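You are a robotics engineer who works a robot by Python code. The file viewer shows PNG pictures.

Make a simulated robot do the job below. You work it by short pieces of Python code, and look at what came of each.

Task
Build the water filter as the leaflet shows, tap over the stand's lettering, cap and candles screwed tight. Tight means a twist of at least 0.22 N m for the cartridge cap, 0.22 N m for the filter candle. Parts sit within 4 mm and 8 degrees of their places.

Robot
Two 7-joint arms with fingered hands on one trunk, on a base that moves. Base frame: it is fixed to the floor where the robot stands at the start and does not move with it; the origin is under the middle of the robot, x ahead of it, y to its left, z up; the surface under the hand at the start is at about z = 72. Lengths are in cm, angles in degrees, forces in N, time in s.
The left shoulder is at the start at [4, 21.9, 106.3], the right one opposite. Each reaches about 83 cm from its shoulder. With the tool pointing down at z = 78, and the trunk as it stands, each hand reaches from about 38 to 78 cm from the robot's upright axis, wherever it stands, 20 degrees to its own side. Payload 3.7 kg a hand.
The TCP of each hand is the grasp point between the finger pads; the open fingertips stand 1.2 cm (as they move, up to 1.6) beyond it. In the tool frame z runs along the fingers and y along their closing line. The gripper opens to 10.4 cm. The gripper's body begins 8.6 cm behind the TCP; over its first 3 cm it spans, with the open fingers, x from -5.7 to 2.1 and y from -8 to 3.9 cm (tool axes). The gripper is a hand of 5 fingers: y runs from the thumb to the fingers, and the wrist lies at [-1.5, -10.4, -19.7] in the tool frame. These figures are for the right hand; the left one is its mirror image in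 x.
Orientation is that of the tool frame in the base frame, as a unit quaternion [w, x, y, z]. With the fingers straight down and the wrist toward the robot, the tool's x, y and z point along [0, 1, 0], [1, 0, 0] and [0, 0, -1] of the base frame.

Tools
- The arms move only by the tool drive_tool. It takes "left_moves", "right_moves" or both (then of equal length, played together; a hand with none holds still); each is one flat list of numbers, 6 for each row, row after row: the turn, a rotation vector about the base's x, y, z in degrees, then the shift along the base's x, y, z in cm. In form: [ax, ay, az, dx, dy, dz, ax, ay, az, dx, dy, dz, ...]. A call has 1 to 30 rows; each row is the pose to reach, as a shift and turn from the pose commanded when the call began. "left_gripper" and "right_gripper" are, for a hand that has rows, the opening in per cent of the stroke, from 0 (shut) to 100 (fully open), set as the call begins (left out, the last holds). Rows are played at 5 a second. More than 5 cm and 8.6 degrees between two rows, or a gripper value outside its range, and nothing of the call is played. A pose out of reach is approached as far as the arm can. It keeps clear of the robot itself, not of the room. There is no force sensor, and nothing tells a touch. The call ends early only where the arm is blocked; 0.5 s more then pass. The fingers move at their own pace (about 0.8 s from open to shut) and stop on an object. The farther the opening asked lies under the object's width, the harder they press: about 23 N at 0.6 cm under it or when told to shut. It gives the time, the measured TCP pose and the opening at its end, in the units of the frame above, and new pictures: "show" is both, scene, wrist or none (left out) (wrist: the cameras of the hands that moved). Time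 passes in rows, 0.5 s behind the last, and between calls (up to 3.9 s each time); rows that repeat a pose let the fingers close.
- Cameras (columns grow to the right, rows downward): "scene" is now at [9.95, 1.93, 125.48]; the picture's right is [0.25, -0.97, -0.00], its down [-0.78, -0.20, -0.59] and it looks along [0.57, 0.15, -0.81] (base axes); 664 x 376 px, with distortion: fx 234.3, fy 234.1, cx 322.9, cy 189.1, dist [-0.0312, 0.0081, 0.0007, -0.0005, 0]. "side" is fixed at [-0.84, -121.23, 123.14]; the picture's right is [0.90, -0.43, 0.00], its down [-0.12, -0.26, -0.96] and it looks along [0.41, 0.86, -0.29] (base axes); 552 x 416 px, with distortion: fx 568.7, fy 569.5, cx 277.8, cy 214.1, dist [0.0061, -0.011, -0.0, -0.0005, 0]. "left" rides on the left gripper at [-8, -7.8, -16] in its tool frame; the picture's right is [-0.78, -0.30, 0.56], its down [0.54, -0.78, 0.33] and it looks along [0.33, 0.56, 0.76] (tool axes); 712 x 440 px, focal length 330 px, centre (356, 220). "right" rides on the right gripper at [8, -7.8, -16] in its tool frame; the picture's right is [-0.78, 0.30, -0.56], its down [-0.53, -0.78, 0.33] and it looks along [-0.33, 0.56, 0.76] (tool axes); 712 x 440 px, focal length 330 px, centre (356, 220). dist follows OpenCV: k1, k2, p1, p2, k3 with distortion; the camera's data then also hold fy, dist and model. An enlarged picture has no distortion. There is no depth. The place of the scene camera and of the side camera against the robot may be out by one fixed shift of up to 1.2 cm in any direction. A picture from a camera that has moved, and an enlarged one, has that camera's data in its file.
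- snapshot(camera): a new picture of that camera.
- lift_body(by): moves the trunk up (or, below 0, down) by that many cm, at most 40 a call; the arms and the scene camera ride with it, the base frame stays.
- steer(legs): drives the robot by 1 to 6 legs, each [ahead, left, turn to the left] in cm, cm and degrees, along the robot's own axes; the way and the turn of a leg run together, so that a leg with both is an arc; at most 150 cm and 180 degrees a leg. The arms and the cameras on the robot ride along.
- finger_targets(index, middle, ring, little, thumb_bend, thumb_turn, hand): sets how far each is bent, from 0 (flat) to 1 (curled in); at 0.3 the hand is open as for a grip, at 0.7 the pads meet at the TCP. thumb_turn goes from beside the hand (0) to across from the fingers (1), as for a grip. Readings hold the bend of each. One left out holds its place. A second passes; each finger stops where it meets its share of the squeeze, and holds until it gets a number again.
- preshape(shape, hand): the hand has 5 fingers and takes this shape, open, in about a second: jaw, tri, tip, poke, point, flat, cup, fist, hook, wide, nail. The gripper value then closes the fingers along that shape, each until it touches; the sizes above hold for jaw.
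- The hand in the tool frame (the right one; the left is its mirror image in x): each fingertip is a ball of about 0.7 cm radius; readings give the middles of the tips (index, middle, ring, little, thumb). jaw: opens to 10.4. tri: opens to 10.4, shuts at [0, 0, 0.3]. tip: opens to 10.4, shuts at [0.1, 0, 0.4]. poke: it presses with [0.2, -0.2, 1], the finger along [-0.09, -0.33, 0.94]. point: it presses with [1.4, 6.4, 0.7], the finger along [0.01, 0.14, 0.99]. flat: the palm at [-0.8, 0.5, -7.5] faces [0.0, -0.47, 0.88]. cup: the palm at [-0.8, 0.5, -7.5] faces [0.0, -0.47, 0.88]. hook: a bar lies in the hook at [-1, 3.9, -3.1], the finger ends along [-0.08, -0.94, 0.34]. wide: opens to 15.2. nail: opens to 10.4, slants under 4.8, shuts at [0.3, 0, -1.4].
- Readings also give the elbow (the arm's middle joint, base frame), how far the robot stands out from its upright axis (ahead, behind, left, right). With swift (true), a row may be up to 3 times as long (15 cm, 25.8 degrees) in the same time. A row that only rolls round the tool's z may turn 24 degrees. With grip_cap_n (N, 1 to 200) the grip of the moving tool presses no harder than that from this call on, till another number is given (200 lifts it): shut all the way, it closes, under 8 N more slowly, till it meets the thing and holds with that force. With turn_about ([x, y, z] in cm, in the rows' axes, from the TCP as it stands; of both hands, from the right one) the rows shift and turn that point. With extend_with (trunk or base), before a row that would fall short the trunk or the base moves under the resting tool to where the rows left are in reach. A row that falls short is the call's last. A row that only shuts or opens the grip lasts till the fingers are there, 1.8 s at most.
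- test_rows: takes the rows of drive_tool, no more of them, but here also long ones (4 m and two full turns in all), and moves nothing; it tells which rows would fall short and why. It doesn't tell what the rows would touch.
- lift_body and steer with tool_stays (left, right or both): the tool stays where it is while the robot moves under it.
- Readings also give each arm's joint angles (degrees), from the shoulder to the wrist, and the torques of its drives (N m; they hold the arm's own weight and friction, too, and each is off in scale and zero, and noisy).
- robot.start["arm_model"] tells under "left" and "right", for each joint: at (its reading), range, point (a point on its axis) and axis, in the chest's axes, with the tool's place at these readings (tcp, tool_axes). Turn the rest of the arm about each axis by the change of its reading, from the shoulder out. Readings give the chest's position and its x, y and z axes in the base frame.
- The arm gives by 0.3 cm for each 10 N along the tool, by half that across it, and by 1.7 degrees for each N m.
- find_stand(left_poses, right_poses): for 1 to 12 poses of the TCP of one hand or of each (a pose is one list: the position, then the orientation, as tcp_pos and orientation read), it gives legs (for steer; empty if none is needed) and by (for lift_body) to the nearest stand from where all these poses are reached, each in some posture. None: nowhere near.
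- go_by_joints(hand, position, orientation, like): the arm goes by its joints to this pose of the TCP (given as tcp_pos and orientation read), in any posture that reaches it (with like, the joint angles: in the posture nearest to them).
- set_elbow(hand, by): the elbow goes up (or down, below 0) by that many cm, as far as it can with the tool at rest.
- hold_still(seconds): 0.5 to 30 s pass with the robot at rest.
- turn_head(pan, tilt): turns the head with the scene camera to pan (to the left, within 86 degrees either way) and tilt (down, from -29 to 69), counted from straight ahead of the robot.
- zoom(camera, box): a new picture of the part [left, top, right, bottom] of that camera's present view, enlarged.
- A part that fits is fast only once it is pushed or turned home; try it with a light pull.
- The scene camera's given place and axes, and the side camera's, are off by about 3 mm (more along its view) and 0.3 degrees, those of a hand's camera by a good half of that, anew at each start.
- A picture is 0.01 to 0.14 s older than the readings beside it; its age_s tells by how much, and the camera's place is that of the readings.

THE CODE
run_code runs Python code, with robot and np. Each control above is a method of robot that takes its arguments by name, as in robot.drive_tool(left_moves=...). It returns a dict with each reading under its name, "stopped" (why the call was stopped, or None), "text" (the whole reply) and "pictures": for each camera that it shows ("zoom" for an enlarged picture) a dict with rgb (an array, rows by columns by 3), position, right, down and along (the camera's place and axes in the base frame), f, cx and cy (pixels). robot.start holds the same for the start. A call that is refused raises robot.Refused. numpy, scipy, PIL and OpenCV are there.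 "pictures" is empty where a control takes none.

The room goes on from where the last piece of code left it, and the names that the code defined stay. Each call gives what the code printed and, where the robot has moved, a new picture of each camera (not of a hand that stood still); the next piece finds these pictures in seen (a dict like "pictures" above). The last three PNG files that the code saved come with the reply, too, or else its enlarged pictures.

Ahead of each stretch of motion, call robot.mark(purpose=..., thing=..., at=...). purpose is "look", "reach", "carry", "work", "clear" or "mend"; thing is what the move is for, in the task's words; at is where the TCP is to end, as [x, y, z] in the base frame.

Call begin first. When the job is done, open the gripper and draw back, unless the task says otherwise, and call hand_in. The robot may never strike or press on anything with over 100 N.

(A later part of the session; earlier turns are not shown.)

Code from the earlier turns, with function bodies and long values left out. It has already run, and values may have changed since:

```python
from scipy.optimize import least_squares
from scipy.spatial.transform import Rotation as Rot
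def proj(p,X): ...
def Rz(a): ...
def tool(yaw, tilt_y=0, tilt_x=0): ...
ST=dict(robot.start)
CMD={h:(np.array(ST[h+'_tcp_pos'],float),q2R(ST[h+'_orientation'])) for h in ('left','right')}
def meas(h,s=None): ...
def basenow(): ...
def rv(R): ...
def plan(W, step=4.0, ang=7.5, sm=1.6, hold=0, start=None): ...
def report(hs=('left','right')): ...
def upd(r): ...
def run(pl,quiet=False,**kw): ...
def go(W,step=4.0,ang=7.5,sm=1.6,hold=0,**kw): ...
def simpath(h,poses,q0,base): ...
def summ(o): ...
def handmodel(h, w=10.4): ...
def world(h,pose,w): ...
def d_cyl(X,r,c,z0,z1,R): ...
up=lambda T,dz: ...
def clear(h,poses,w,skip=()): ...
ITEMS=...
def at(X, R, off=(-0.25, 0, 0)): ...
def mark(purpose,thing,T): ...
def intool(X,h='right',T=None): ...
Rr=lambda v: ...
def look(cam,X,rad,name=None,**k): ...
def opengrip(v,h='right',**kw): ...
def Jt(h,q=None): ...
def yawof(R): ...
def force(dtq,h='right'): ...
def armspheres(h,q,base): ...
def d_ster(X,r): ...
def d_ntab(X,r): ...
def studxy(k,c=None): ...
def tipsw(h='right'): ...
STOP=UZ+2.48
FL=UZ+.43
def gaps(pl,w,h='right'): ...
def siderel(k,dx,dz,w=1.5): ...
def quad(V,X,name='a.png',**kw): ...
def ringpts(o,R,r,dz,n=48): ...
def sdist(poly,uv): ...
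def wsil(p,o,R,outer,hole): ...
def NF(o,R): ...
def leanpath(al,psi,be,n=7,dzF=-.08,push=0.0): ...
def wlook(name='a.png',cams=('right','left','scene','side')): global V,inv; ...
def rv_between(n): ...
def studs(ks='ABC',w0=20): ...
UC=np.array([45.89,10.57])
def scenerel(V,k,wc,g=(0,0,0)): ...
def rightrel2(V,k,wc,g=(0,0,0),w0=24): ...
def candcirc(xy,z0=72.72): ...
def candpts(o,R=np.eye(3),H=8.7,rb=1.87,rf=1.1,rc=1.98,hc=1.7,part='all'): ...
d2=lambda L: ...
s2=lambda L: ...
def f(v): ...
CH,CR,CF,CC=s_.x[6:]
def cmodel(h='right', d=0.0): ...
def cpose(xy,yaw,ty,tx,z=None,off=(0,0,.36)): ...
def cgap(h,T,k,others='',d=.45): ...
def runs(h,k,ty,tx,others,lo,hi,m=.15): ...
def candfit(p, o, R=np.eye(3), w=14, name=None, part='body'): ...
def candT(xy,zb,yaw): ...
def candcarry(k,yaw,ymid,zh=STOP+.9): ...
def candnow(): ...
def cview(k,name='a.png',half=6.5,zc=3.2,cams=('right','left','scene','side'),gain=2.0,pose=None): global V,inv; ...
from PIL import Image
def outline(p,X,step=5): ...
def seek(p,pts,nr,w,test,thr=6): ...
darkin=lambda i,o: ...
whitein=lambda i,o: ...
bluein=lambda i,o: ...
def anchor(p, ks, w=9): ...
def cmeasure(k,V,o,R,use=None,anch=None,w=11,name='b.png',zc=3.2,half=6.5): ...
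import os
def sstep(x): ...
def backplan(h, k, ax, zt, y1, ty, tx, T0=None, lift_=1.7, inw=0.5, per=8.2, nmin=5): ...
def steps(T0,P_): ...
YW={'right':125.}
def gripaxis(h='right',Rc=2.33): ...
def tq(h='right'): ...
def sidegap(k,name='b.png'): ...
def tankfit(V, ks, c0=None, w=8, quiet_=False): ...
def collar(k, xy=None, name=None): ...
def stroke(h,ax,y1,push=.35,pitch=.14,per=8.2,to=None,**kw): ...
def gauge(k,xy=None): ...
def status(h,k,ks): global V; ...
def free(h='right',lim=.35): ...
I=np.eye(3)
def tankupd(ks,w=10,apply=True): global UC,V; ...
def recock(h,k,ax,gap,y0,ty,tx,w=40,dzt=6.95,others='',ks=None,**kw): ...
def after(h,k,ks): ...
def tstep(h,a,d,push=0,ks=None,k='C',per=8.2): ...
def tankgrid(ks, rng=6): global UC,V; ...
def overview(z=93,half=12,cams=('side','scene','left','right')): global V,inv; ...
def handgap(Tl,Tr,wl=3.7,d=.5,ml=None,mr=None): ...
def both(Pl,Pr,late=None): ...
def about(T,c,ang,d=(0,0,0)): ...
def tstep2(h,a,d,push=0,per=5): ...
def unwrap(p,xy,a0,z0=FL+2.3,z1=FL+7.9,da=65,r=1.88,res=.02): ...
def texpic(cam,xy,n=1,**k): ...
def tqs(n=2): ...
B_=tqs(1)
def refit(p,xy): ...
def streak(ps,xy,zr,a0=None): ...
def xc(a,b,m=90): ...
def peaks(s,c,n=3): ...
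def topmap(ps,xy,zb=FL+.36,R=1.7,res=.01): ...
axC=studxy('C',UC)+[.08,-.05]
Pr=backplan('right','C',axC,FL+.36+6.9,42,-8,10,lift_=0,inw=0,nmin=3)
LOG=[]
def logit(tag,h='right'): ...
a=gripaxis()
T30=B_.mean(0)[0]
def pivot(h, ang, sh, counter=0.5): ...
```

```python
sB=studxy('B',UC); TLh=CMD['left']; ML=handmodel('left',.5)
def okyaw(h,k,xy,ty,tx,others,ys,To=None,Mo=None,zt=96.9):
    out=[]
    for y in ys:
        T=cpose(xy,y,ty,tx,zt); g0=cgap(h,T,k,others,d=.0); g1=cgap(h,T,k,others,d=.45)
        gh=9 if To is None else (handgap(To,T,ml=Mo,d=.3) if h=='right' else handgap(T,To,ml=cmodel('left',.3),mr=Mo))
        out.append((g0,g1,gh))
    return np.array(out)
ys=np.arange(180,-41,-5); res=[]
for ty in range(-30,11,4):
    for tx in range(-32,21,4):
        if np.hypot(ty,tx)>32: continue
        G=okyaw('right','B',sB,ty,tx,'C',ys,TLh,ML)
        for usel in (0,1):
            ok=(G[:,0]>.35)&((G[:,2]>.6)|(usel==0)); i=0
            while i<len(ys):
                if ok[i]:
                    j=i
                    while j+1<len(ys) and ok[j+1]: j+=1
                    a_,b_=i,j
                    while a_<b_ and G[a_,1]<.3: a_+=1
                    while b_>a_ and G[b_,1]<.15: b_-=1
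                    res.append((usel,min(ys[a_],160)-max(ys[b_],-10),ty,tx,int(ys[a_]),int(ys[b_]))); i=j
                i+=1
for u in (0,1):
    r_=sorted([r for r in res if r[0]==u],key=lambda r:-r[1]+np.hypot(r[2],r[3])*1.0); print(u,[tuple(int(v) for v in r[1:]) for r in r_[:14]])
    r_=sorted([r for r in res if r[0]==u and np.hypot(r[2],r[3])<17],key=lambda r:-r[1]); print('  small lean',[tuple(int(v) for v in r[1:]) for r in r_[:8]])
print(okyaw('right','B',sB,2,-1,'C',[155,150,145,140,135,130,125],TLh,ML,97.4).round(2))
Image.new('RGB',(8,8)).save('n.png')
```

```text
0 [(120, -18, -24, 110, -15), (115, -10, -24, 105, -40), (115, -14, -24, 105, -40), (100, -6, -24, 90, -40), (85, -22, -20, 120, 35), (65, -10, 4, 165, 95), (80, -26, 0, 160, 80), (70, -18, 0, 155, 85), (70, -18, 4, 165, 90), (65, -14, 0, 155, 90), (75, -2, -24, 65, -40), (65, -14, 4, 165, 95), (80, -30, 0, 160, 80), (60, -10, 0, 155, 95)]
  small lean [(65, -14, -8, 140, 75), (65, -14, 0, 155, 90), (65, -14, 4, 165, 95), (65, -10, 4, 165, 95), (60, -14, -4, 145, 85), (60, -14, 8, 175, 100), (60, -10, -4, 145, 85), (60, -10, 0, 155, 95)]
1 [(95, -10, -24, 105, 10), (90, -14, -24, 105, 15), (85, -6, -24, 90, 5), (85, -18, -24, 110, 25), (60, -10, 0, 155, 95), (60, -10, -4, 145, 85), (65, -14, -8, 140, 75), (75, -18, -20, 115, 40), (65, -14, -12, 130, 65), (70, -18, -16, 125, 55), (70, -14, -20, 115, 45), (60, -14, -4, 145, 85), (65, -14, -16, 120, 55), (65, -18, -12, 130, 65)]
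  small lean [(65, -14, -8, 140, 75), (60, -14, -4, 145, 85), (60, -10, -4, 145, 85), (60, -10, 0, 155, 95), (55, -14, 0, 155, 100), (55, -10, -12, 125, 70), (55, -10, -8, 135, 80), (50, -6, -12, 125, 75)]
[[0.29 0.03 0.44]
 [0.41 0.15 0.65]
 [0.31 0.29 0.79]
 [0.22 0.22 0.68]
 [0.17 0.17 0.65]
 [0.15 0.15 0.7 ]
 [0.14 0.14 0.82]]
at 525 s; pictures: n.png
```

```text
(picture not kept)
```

```python
print(ITEMS)
c2=np.array(ITEMS['c2'][0][:2]); print(c2)
for ty,tx in ((-8,0),(-10,-2),(-6,0)):
    print(ty,tx,okyaw('right','B',sB,ty,tx,'C',[150,145,140,135,130,120,110,100],TLh,ML,97.5).round(2).T.tolist())
for ty,tx in ((-10,-24),(-8,-26),(-12,-22)):
    print(ty,tx,okyaw('right','B',sB,ty,tx,'C',np.arange(115,-1,-10),TLh,ML,96.9).round(2).T.tolist())
Rg=tool(25,-8,0); TG=at(np.r_[c2,72.72+7.1],Rg,(0,0,.36)); cb=intool(np.r_[c2,72.72],T=TG); Rcand=Rg.T; print(cb)
T0=CMD['right']; Tc=cpose(studxy('C',UC),13,-8,10,97.0)
W=[(Tc[0]+[0,0,1.5],Tc[1],1.5),(Tc[0]+[.2,.4,7],Tc[1]),(np.r_[50,-14,101.],tool(18,-8,5)),up(TG,9),up(TG,3.0)+(2.5,)]
pl=plan({'right':W},step=4.2); print(len(pl['right']),[round(float(cgap('right',T,'C',d=.9)),1) for T in pl['right'][:8]],gaps(pl,5.0),[round(handgap(TLh,T,ml=ML),1) for T in pl['right'][:6]])
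o=simpath('right',pl['right']+[TG],ST['right_joint angles'],basenow()); print(summ(o),o[-1][0].round(),clear('right',[TG],5.0,skip=('c2',)))
q_=o[-1][0]
for yaw in (135,142):
    s=sB; p0=c2; y0=25; f=lambda t:y0+(yaw-y0)*t
    W2=[up(TG,1.2)+(1.2,),candT(p0,83.0,f(.08)),candT(p0*.8+s*.2,97,f(.35)),candT(p0*.5+s*.5,103.0,f(.6)),candT(s,103.0,f(.85)),candT(s,96,f(.97)),candT(s,STOP+.5,yaw)+(2.2,)]
    p2=plan({'right':W2},step=4.0,start={'right':TG})['right']; o=simpath('right',p2,q_,basenow())
    print(yaw,len(p2),summ(o),'q6 min',min(x[0][5] for x in o).round(),o[-1][0].round(),[round(handgap(TLh,T,ml=ML,d=0),1) for T in p2[-10:]],[round(float(cgap('right',T,'B','C',d=0)),1) for T in p2[-5:]])
o=simpath('right',[cpose(sB,y,-10,-24,97) for y in range(105,4,-10)],o[-1][0],basenow()); print(summ(o),[x[0].round().astype(int).tolist() for x in o[::2]])
Image.new('RGB',(8,8)).save('n.png')
```

```text
{'pad': (array([ 48.23, -25.27]), np.float64(74.12004067200553), np.float64(2.69634713821976)), 'dish': (array([36.24, 31.38]), np.float64(74.41553885529716), np.float64(9.208665441079697)), 'c2': (array([ 54.57, -27.99]), np.float64(81.35065018199649), np.float64(1.8806478418930654)), 'c3': (array([ 59.5 , -31.18]), np.float64(81.35065018199649), np.float64(1.8806478418930654)), 'lid': (array([40.93, 53.77]), 77, 9.3), 'filter': (array([46.05, 10.32]), 101.07, 9.45)}
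[ 54.57 -27.99]
-8 0 [[0.71, 0.86, 1.03, 1.21, 1.17, 1.06, 1.0, 0.75], [0.44, 0.61, 0.78, 0.97, 1.17, 1.06, 1.0, 0.58], [0.76, 0.84, 0.92, 0.82, 0.73, 0.7, 0.92, 0.7]]
-10 -2 [[0.63, 0.8, 0.97, 1.16, 1.36, 1.3, 1.23, 0.95], [0.37, 0.54, 0.72, 0.91, 1.12, 1.3, 1.23, 0.78], [1.13, 1.19, 1.04, 0.94, 0.78, 0.76, 1.03, 0.83]]
-6 0 [[0.66, 0.81, 0.98, 1.04, 0.97, 0.88, 0.83, 0.66], [0.4, 0.56, 0.73, 0.91, 0.97, 0.88, 0.83, 0.5], [0.7, 0.78, 0.89, 0.76, 0.69, 0.73, 0.95, 0.82]]
-10 -24 [[-0.01, 0.46, 0.67, 0.95, 1.1, 0.77, 0.48, 0.48, 0.58, 0.54, 0.53, 0.58], [-0.12, 0.46, 0.67, 0.95, 0.91, 0.56, 0.22, 0.2, 0.22, 0.19, 0.21, 0.29], [2.07, 2.24, 2.55, 2.46, 2.46, 2.39, 2.11, 1.94, 1.81, 1.72, 1.43, 0.54]]
-8 -26 [[-0.3, 0.16, 0.37, 0.66, 0.89, 0.72, 0.39, 0.36, 0.63, 0.62, 0.66, 0.74], [-0.41, 0.16, 0.37, 0.66, 0.89, 0.51, 0.13, 0.07, 0.29, 0.27, 0.3, 0.39], [2.27, 2.47, 2.76, 2.64, 2.64, 2.71, 2.48, 2.25, 2.1, 1.97, 1.75, 0.86]]
-12 -22 [[0.28, 0.77, 0.97, 1.19, 1.16, 0.82, 0.58, 0.6, 0.48, 0.4, 0.38, 0.41], [0.17, 0.75, 0.97, 1.19, 0.88, 0.61, 0.32, 0.26, 0.16, 0.11, 0.12, 0.16], [1.88, 2.03, 2.33, 2.31, 2.27, 2.01, 1.76, 1.64, 1.52, 1.51, 1.12, 0.25]]
[ 0.99 -0.    7.39]
17 [0.1, 1.0, 1.7, 2.4, 1.0, 2.3, 6.0, -11.8] [0.5, 1.2, 1.7, 2.2, 0.9, 2.6, 6.3, 9.9, 13.3, 15.5, 16.2, 17.9, 20.2, 21.9, 22.2, 22.2, 22.2] [3.8, 4.4, 5.5, 7.2, 10.4, 12.4]
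err 0.00 margin 27 elbow 88..114 v -50..-28 z>109 [ 46.  53. -70.  88.  46. -38.  18.] {'c3': np.float64(-0.3)}
135 22 err 0.00 margin 21 elbow 52..99 v -50..-24 z>109 q6 min -85.0 [ 78.  -2. -73.  52. 105. -85. -87.] [17.8, 14.2, 10.8, 7.4, 4.4, 1.9, 0.0, 0.1, 0.3, 0.4] [6.9, 3.8, 2.1, 1.6, 1.3]
142 22 err 0.00 margin 17 elbow 45..99 v -50..-22 z>109 q6 min -90.0 [ 79.  -5. -73.  46. 107. -90. -95.] [18.1, 14.4, 10.9, 7.5, 4.3, 1.8, 0.2, 0.1, 0.5, 0.7] [6.9, 3.8, 2.0, 1.4, 1.1]
err 0.00 margin 15 elbow 71..107 v -35..-19 z>100 [[59, 12, -60, 71, 105, -62, -73], [55, 19, -63, 90, 83, -45, -41], [50, 19, -63, 102, 44, -45, 0], [43, 12, -62, 107, 13, -61, 25], [42, 4, -65, 106, -7, -79, 41], [40, -7, -66, 97, -23, -94, 51]]
at 525 s; pictures: n.png
```

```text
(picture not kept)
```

```python
c3=np.array(ITEMS['c3'][0][:2])
def cylgap(T,xy,zb,d,h='right'):
    S=cmodel(h,d); X=T[0]+S[:,:3]@T[1].T; return float(d_cyl(X,S[:,3]+1.0,xy,60,zb+7.63,.88))
def carry(k,p0,y0,yaw,TG,zh=STOP+.5,off=(0,0)):
    s=studxy(k,UC); f=lambda t:y0+(yaw-y0)*t; off=np.array(off,float)
    W2=[up(TG,1.2)+(1.2,),candT(p0,83.0,f(.08)),candT(p0*.8+s*.2,97,f(.35)),candT(p0*.5+s*.5,103.0,f(.6)),candT(s+off,103.0,f(.9)),candT(s+off,95,f(1)),candT(s,zh,yaw)+(2.0,)]
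    return plan({'right':W2},step=4.0,start={'right':TG})['right']
for y0 in (25,40,55):
  for ty,tx in ((-10,-6),):
    Rg=tool(y0,ty,tx); TG=at(np.r_[c2,72.72+7.1],Rg,(0,0,.36)); cb=intool(np.r_[c2,72.72],T=TG); Rcand=Rg.T
    W=[(Tc[0]+[0,0,1.5],Tc[1],1.5),(Tc[0]+[.2,.4,7],Tc[1]),(np.r_[50,-14,101.],tool((13+y0)/2,-9,2)),up(TG,9),up(TG,3.0)+(2.5,)]
    pl=plan({'right':W},step=4.2); o=simpath('right',pl['right']+[TG],ST['right_joint angles'],basenow()); q_=o[-1][0]
    X2,r2=armspheres('right',q_,basenow()); X1,r1=world('right',TG,5); X2=np.vstack([X1,X2]); r2=np.r_[r1,r2]
    print(y0,summ(o),q_.round(),'c3 gap %.2f'%cylgap(TG,c3,72.72,.9),'ster %.1f ntab %.1f'%(d_ster(X2,r2),d_ntab(X2,r2)))
    for yaw in (128,134):
        p2=carry('B',c2,y0,yaw,TG,off=(.4,-.4)); o=simpath('right',p2,q_,basenow())
        print('   ',yaw,len(p2),summ(o),o[-1][0].round(),[round(handgap(TLh,T,ml=ML,d=0),1) for T in p2[-6:]],[round(float(cgap('right',T,'B','C',d=0)),1) for T in p2[-4:]])
print(okyaw('right','B',sB,-10,-6,'C',[140,135,130,120,110,100,90,80],TLh,ML,97.45).round(2).T.tolist())
Image.new('RGB',(8,8)).save('n.png')
```

```text
25 err 0.00 margin 26 elbow 91..117 v -51..-28 z>109 [ 42.  55. -70.  91.  36. -32.  24.] c3 gap 1.56 ster 24.2 ntab 19.3
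    128 21 err 0.00 margin 25 elbow 58..103 v -51..-26 z>109 [ 73.   3. -68.  59. 104. -80. -81.] [5.7, 3.0, 1.2, 0.5, 0.7, 0.6] [3.7, 1.9, 1.4, 1.4]
    134 21 err 0.00 margin 22 elbow 52..103 v -51..-25 z>109 [ 75.  -0. -68.  53. 107. -85. -88.] [5.7, 3.0, 1.1, 0.6, 0.7, 0.7] [3.6, 1.7, 1.2, 1.2]
40 err 0.00 margin 27 elbow 85..116 v -51..-28 z>110 [ 44.  56. -69.  86.  67. -26. -16.] c3 gap 2.36 ster 25.0 ntab 18.1
    128 21 err 0.00 margin 25 elbow 58..98 v -50..-26 z>109 [ 73.   3. -68.  59. 104. -80. -81.] [5.6, 3.0, 1.1, 0.5, 0.7, 0.6] [3.6, 1.9, 1.4, 1.4]
    134 21 err 0.00 margin 22 elbow 52..97 v -50..-25 z>109 [ 75.  -0. -68.  53. 107. -85. -88.] [5.5, 2.9, 1.1, 0.6, 0.7, 0.7] [3.5, 1.7, 1.2, 1.2]
55 err 0.00 margin 27 elbow 77..116 v -51..-28 z>108 [ 38.  52. -57.  78.  92. -37. -57.] c3 gap 3.18 ster 26.1 ntab 17.2
    128 21 err 0.00 margin 25 elbow 58..91 v -49..-26 z>107 [ 73.   3. -68.  59. 104. -80. -81.] [5.6, 3.0, 1.1, 0.5, 0.7, 0.6] [3.6, 1.9, 1.4, 1.4]
    134 21 err 0.00 margin 22 elbow 52..90 v -49..-25 z>107 [ 75.  -0. -68.  53. 107. -85. -88.] [5.5, 2.9, 1.1, 0.6, 0.7, 0.7] [3.5, 1.7, 1.2, 1.2]
[[0.63, 0.83, 1.04, 1.34, 1.28, 1.21, 0.76, 0.36], [0.42, 0.62, 0.84, 1.31, 1.28, 1.06, 0.59, 0.2], [1.25, 1.03, 0.89, 0.85, 1.15, 1.33, 1.11, 0.98]]
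at 525 s; pictures: n.png
```

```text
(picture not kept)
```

```python
y0=40; Rg=tool(y0,-10,-6); TG=at(np.r_[c2,72.72+7.05],Rg,(0,0,.36))
W=[(Tc[0]+[0,0,1.5],Tc[1],1.2),(Tc[0]+[.2,.4,7],Tc[1]),(np.r_[50,-14,101.],tool((13+y0)/2,-9,2)),up(TG,9),up(TG,3.0)+(2.5,)]
mark('reach','filter candle',TG)
go({'right':W},step=4.2,right_gripper=46)
def candloc(xy,zb,cams=('right','scene','side'),w=12):
    o=np.r_[xy,zb]; it=[]; Vv={}
    for c in cams:
        p=look(c,o+[0,0,4.5],6); Vv[c]=p
    return Vv
V=candloc(c2,72.72); o=np.r_[c2,72.72]
p=V['right']; e=seek(p,*outline(p,candpts(o,I,CH,CR,CF,CC,part='body'),3),12,whitein,4)
s=least_squares(lambda v:sdist(proj(p,candpts(o+np.r_[v,0],I,CH,CR,CF,CC,part='body')),e),[0,0],loss='cauchy',f_scale=1.); print(s.x.round(2),len(e),(np.abs(s.fun)<1.2).sum()); dpk=s.x
o2=o+np.r_[dpk,0]
inv=quad(V,o+[0,0,5.5],half=6,gain=2.0,gam=.9,circles=[ringpts(o2,I,CC,0),ringpts(o2,I,CR,7.63)],pts=tipsw()); print(ST['right_fingertips'])
```

```text
t 529.1 stopped None base [  1.68   0.81  -0.3  122.71]
  right tcp [ 54.5  -28.11  82.96] err [-0.   -0.14 -0.16] rot err [ 0.18 -0.35 -0.22] w 4.81 q [66, 60, -97, 91, 65, -19, 0] elb [21, -48, 115]
[ 0.04 -0.03] 229 121
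[[0.88, 3.1, 0.41], [-0.93, 3.11, 0.41], [-2.48, -0.69, -5.43], [-3.69, -0.99, -6.19], [0.01, -3.23, 0.24]]
at 529 s; pictures: scene, right, side, a.png
```

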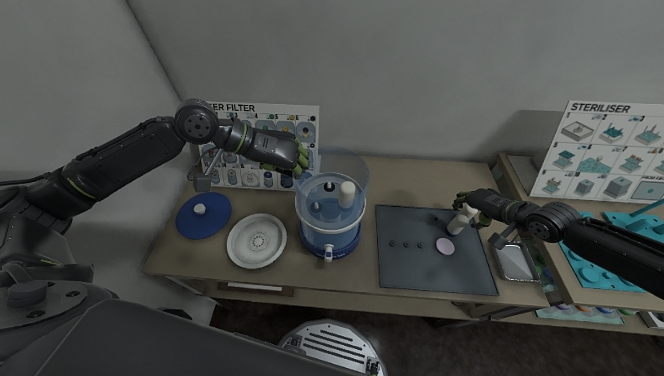

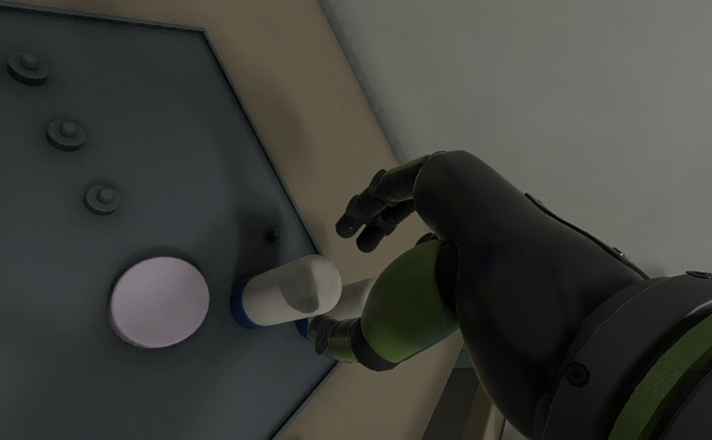

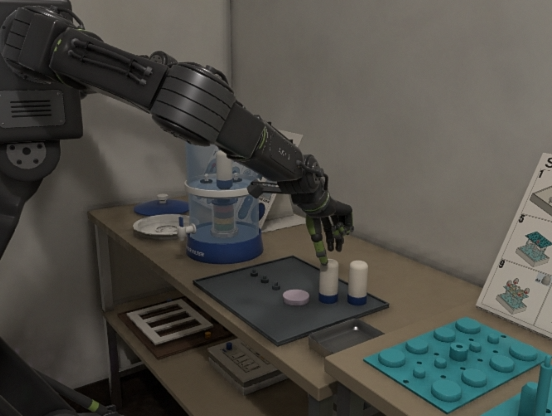

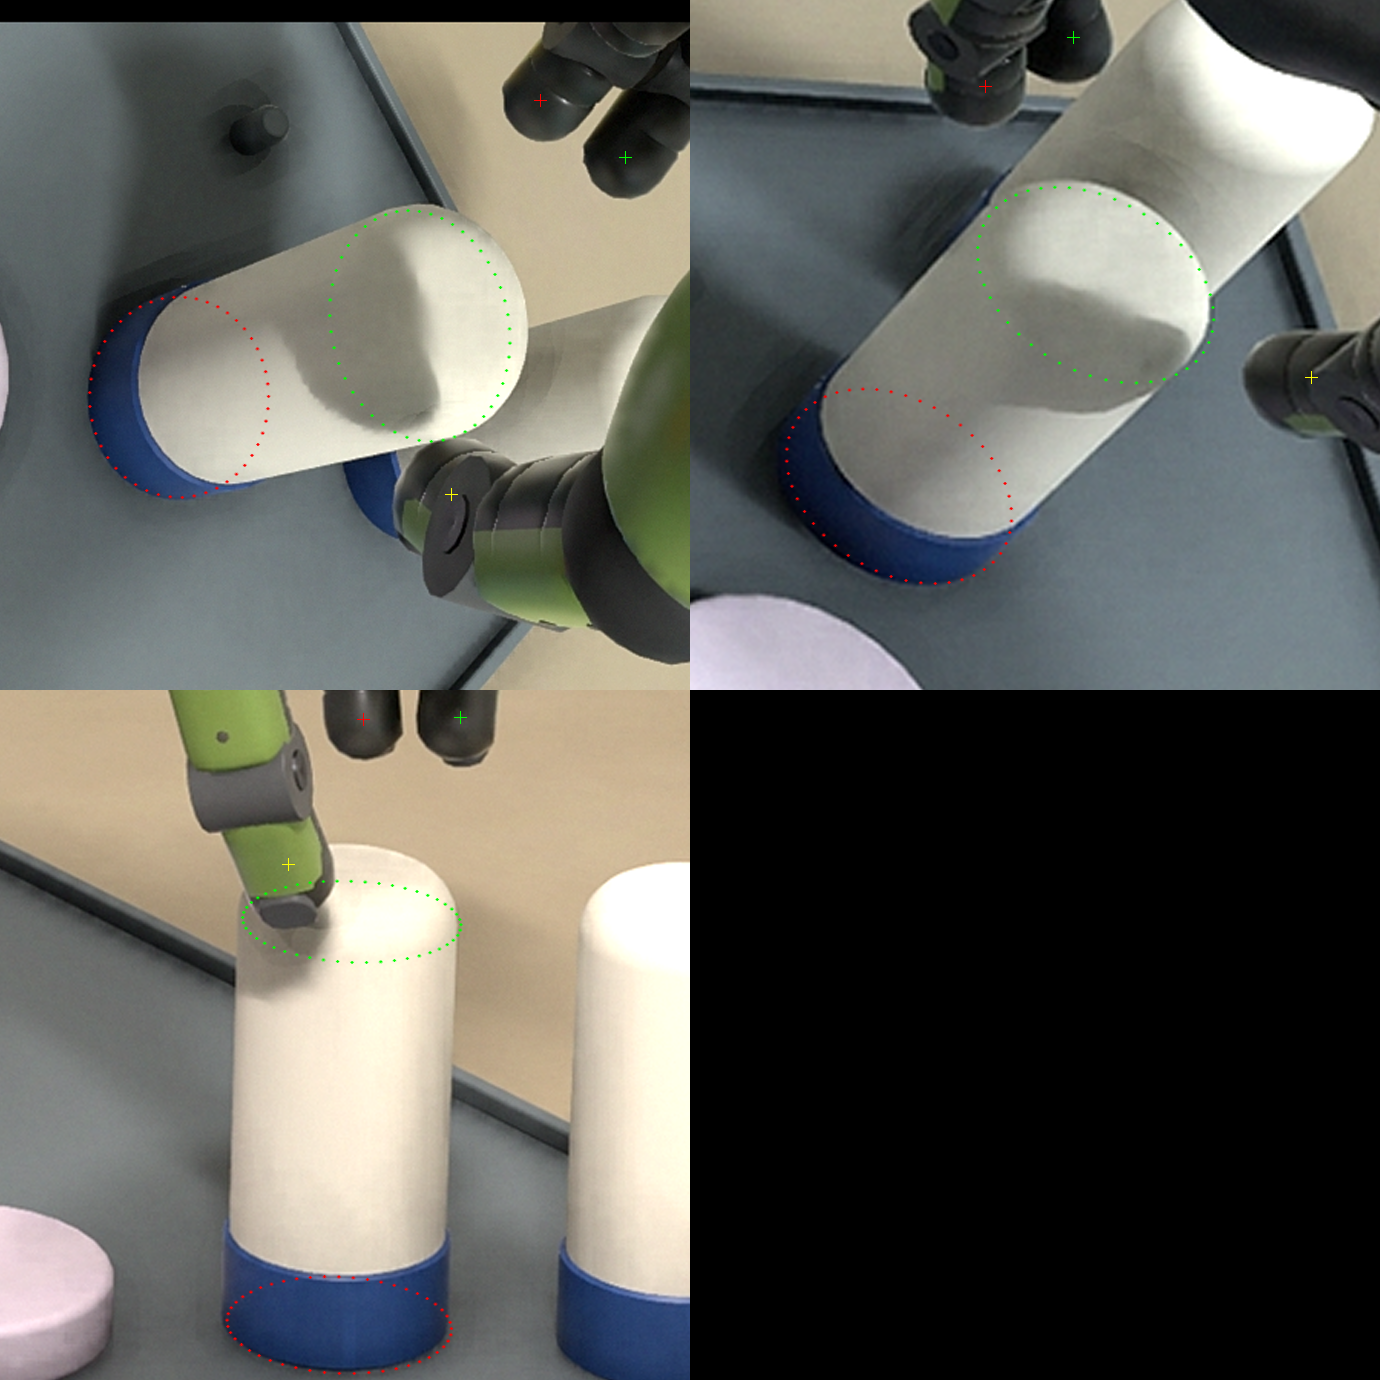

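```python
TG=(TG[0]+np.r_[dpk,0],TG[1])
go({'right':[TG+(1.5,)]},sm=1.0)
def cand_in_hand(o,free_tilt=False,w=12):
    p=look('right',o+[0,0,5],6); e=seek(p,*outline(p,candpts(o,I,CH,CR,CF,CC,part='body'),3),w,lambda i,o_:np.abs(i.sum(1)-o_.sum(1))>8,4)
    s=least_squares(lambda v:sdist(proj(p,candpts(o+np.r_[v,0],I,CH,CR,CF,CC,part='body')),e),[0,0],loss='cauchy',f_scale=1.); print('candle against the hand',s.x.round(2),len(e),(np.abs(s.fun)<1.2).sum()); return s.x
o=np.r_[c2+dpk,72.72]; d=cand_in_hand(o)
assert np.linalg.norm(d)<.4
opengrip(0); print(ST['right_fingertips'],ST['right_gripper_width'],gripaxis().round(2),o); report(['right'])
d=cand_in_hand(o); o2=o+np.r_[d,0]
V=candloc(c2,72.72); inv=quad(V,o+[0,0,4.5],half=6,gain=2.0,gam=.9,circles=[ringpts(o2,I,CC,0),ringpts(o2,I,CR,7.63)],pts=tipsw())
```

```text
t 530.4 stopped None base [  1.68   0.82  -0.3  122.71]
  right tcp [ 54.56 -28.14  80.1 ] err [ 0.01 -0.14 -0.02] rot err [ 0.08 -0.3  -0.23] w 4.81 q [63, 58, -97, 86, 64, -15, -1] elb [22, -47, 114]
candle against the hand [-0.05  0.12] 229 183
[[0.99, 2.14, 0.4], [-0.86, 1.95, 0.45], [-2.51, -0.57, -6.51], [-3.73, -0.67, -6.96], [-0.06, -2.44, 0.33]] 2.71 [ 54.34 -27.86   2.35] [ 54.62 -28.02  72.72]
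t 532.6 stopped None base [  1.67   0.82  -0.3  122.71]
  right tcp [ 54.65 -28.05  80.17] err [ 0.1  -0.05  0.05] rot err [ 0.07 -0.04 -0.2 ] w 2.71 q [63, 57, -97, 86, 64, -16, 0] elb [22, -47, 114]
candle against the hand [-0.03  0.03] 221 150
at 533 s; pictures: scene, right, side, a.png
```

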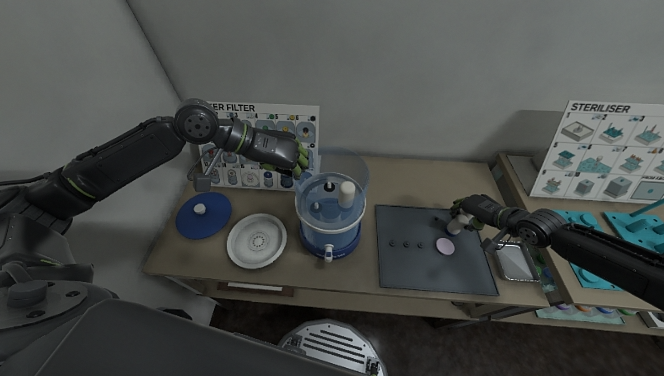

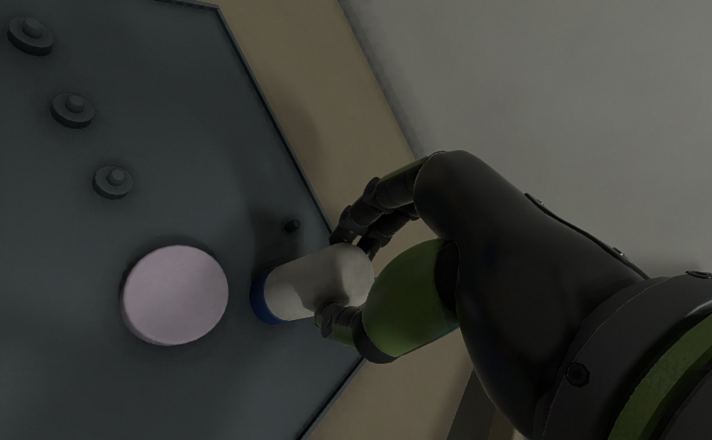

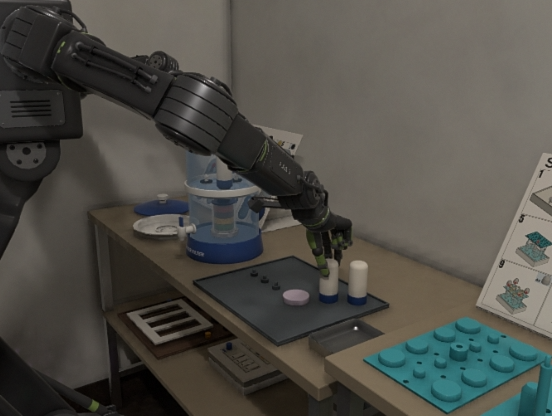

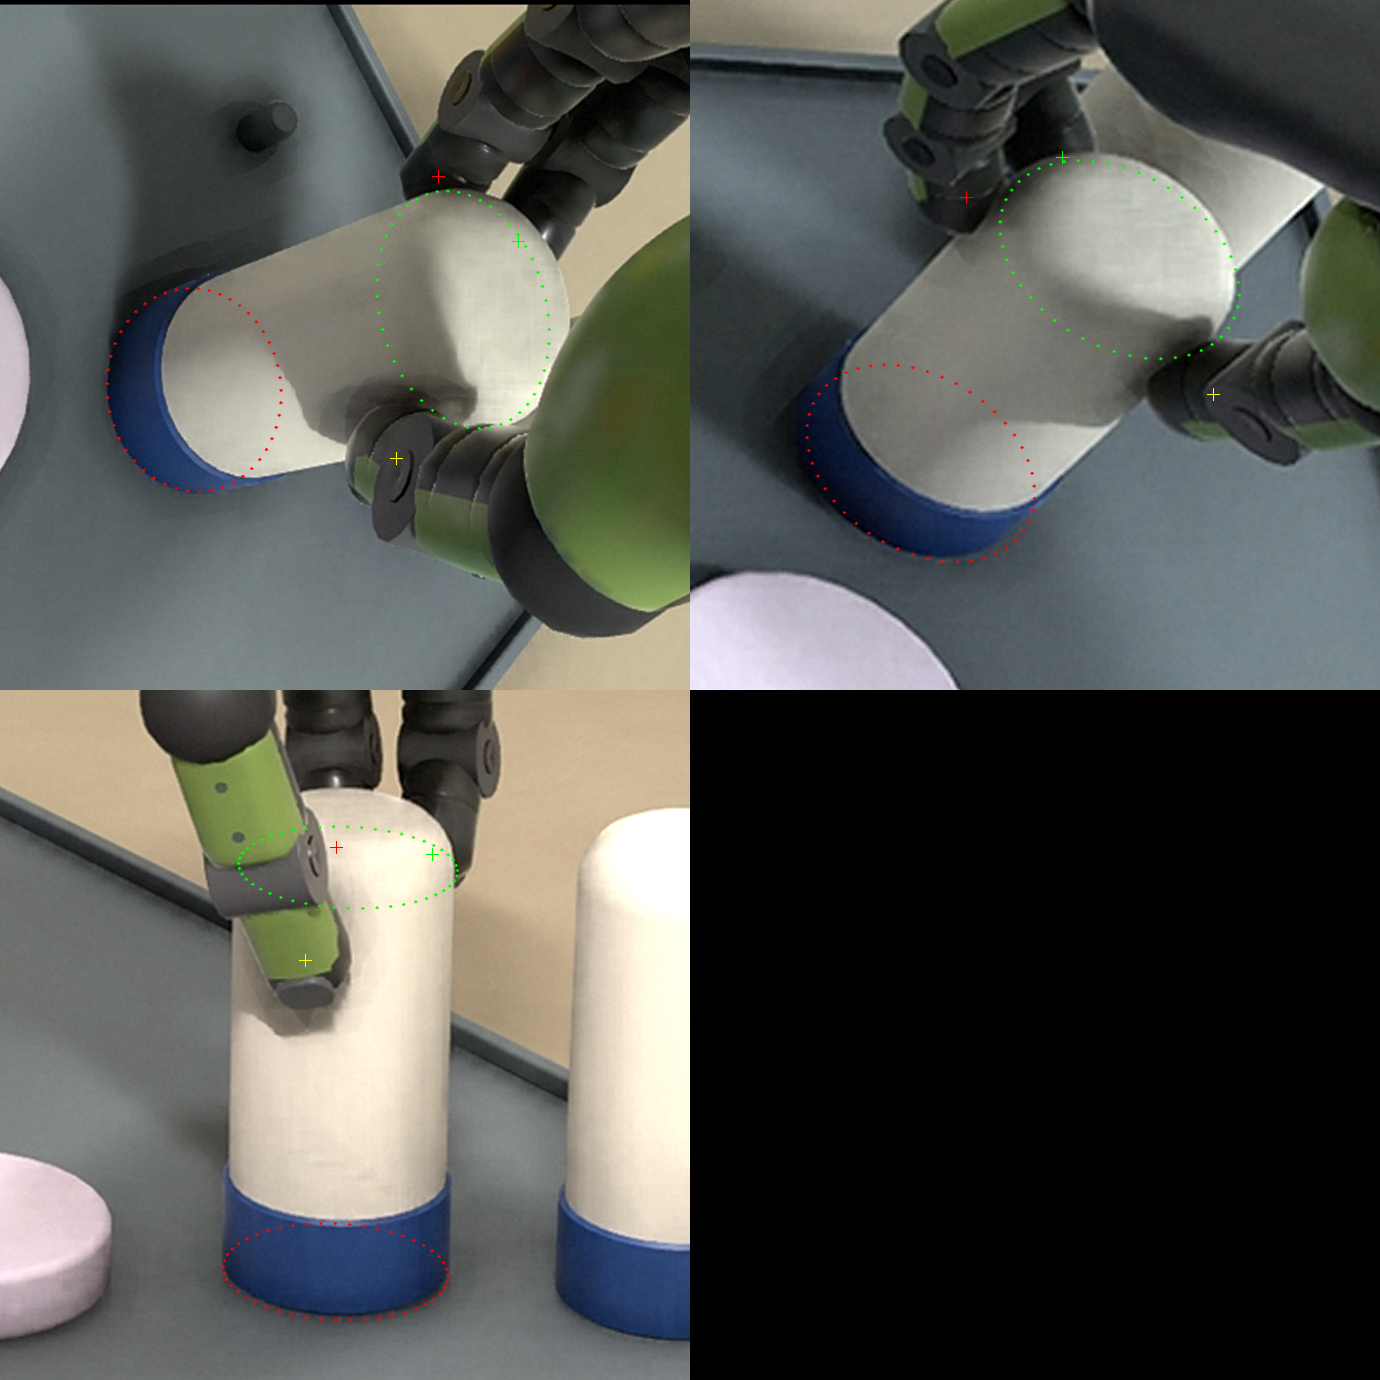

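```python
cb=intool(o2); Rcand=Rg.T; print(cb.round(2))
tankgrid({'scene':'AB','left':'AB','side':'AB'}); sB=studxy('B',UC)
yaw=130; f=lambda t:y0+(yaw-y0)*t; p0=o2[:2]; off=np.array([.4,-.4])
W2=[up(CMD['right'],1.6)+(1.2,),candT(p0,83.0,f(.08)),candT(p0*.8+sB*.2,97,f(.35)),candT(p0*.5+sB*.5,103.0,f(.62)),candT(sB+off,103.0,f(.93)),candT(sB+off,97.5,f(1))+(3.,)]
mark('carry','filter candle',candT(sB,90.4,yaw))
ITEMS.pop('c2')
go({'right':W2},step=4.0); YW['right']=yaw
print(ST['right_fingertips'])
o,R=candnow()
X=np.r_[sB,101.]; V={c:look(c,X,10) for c in ('right','left','scene','side')}
inv=quad(V,X,half=10,gain=2.0,gam=.9,circles=[ringpts(o,R,CC,0),ringpts(o,R,CR,7.63),ringpts(o,R,CC,1.7)])
om,Rm=cmeasure('B',V,o,R,anch={'right':'','scene':'','left':'','side':''},name='/tmp/x.png'); os.remove('/tmp/x.png')
```

```text
[ 1.26 -0.73  7.26]
  tank [45.87 10.66] B 16.6 studs {'A': [42.72, 13.59], 'B': [49.99, 11.89], 'C': [44.86, 6.48]}
t 537.7 stopped None base [  1.86   1.14  -0.3  122.58]
  right tcp [ 50.59  11.31 104.81] err [ 0.2  -0.14 -0.09] rot err [ 0.12  0.04 -0.49] w 2.61 q [86, 4, -81, 57, 123, -77, -83] elb [37, -21, 121]
[[0.88, 2.11, 0.39], [-0.86, 1.95, 0.45], [-2.46, -0.46, -6.6], [-3.77, -0.63, -7.11], [0.12, -2.39, 0.28]]
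right anchor [0. 0.] 0 inl [(70, 84), (29, 33)]
left anchor [0. 0.] 0 inl [(5, 17), (0, 0)]
scene anchor [0. 0.] 0 inl [(42, 54), (27, 27)]
side anchor [0. 0.] 0 inl [(32, 79), (29, 37)]
base - stud [ 0.34 -0.35  5.94] axis lean deg [ 0.3 -1.7] vs model [-0.06  0.05  0.02  1.74  0.3 ]
at 538 s; pictures: scene, right, side, a.png
```

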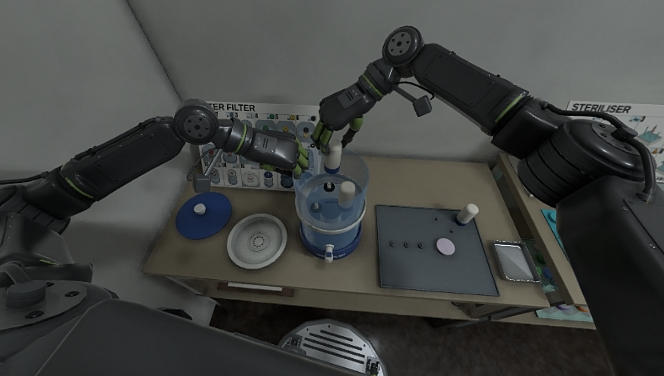

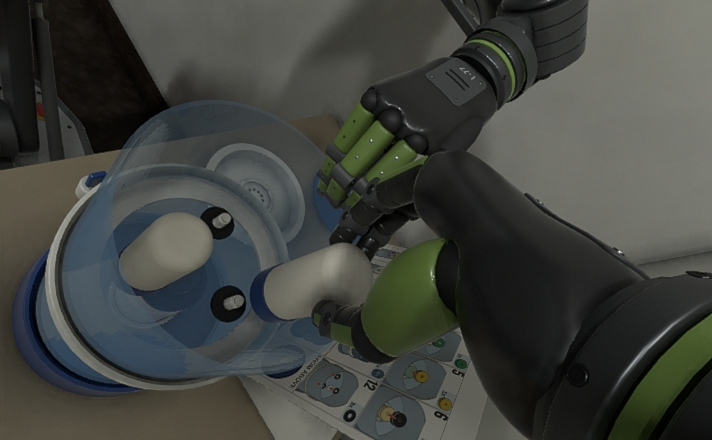

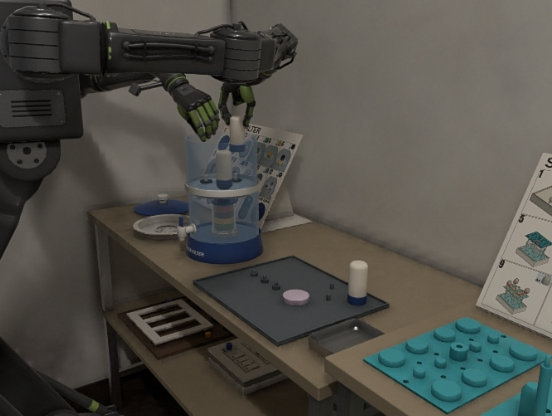

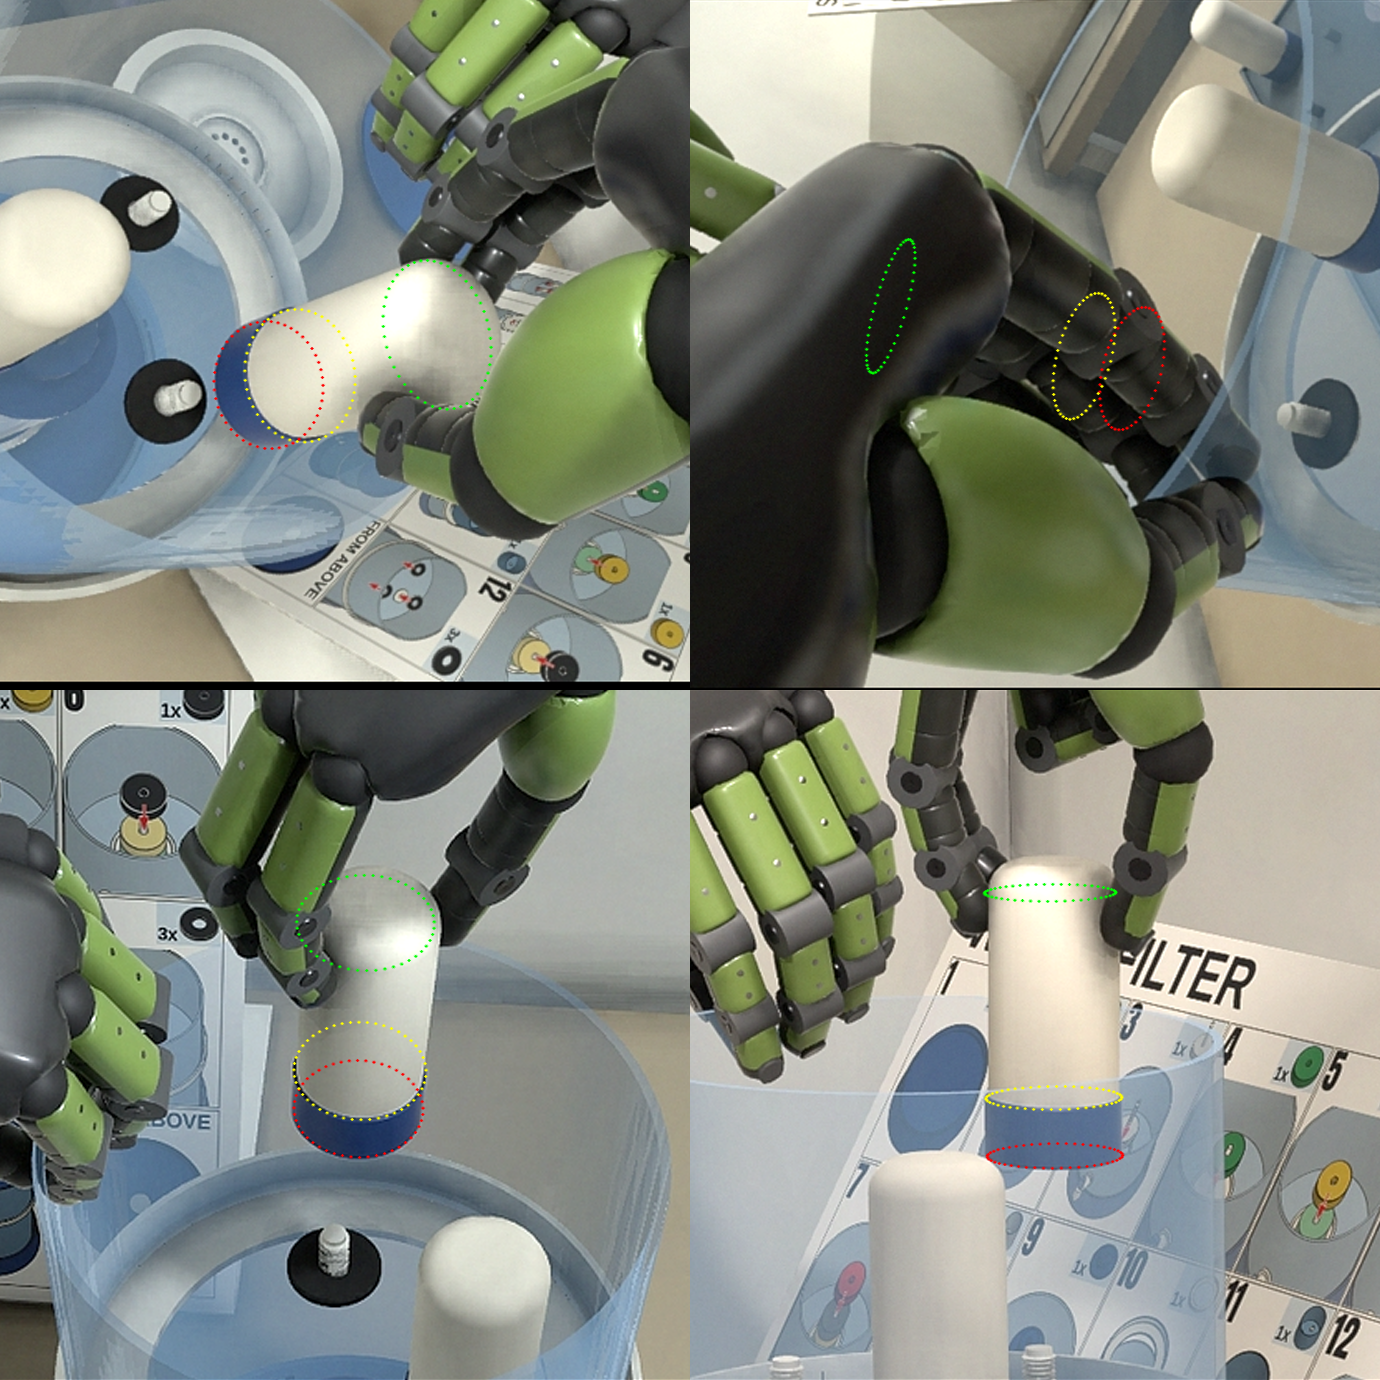

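```python
cb=intool(om); Rcand=CMD['right'][1].T@Rr([1.3,.2,0]); 
def candU(xy,zb,yaw):
    R=Rz(yaw-yawof(CMD['right'][1]))@CMD['right'][1]; zc=R@Rcand[:,2]; R=Rot.from_rotvec(np.cross(zc,[0,0,1])).as_matrix()@R; return at(np.r_[xy,zb],R,cb)
W=[candU(sB+off*.8,95,yaw),candU(sB,STOP+1.3,yaw)+(2.,),candU(sB,STOP+.45,yaw)+(.9,)]
go({'right':W},step=3.0,sm=1.2)
ANB={'right':'B','scene':'B','left':'B','side':'AB'}
o,R=cview('B'); om,Rm=cmeasure('B',V,o,R,anch=ANB,name='b.png')
```

```text
t 539.0 stopped None base [  1.78   1.08  -0.3  122.95]
  right tcp [50.13 12.08 99.26] err [ 0.11  0.12 -0.16] rot err [ 0.33  0.21 -0.42] w 2.6 q [82, 3, -84, 56, 120, -73, -86] elb [37, -21, 119]
right anchor [4.6 4.5] 36 inl [(78, 120), (21, 36)]
left anchor [-4.5  3.3] 34 inl [(39, 58), (18, 33)]
scene anchor [-2.8 -3. ] 25 inl [(60, 76), (13, 23)]
side anchor [-2.4 -0.1] 27 inl [(6, 57), (8, 22)]
base - stud [-0.09  0.07  0.26] axis lean deg [-0.2 -0. ] vs model [-0.09  0.07 -0.19  0.05 -0.19]
at 539 s; pictures: scene, right, side, a.png, b.png
```

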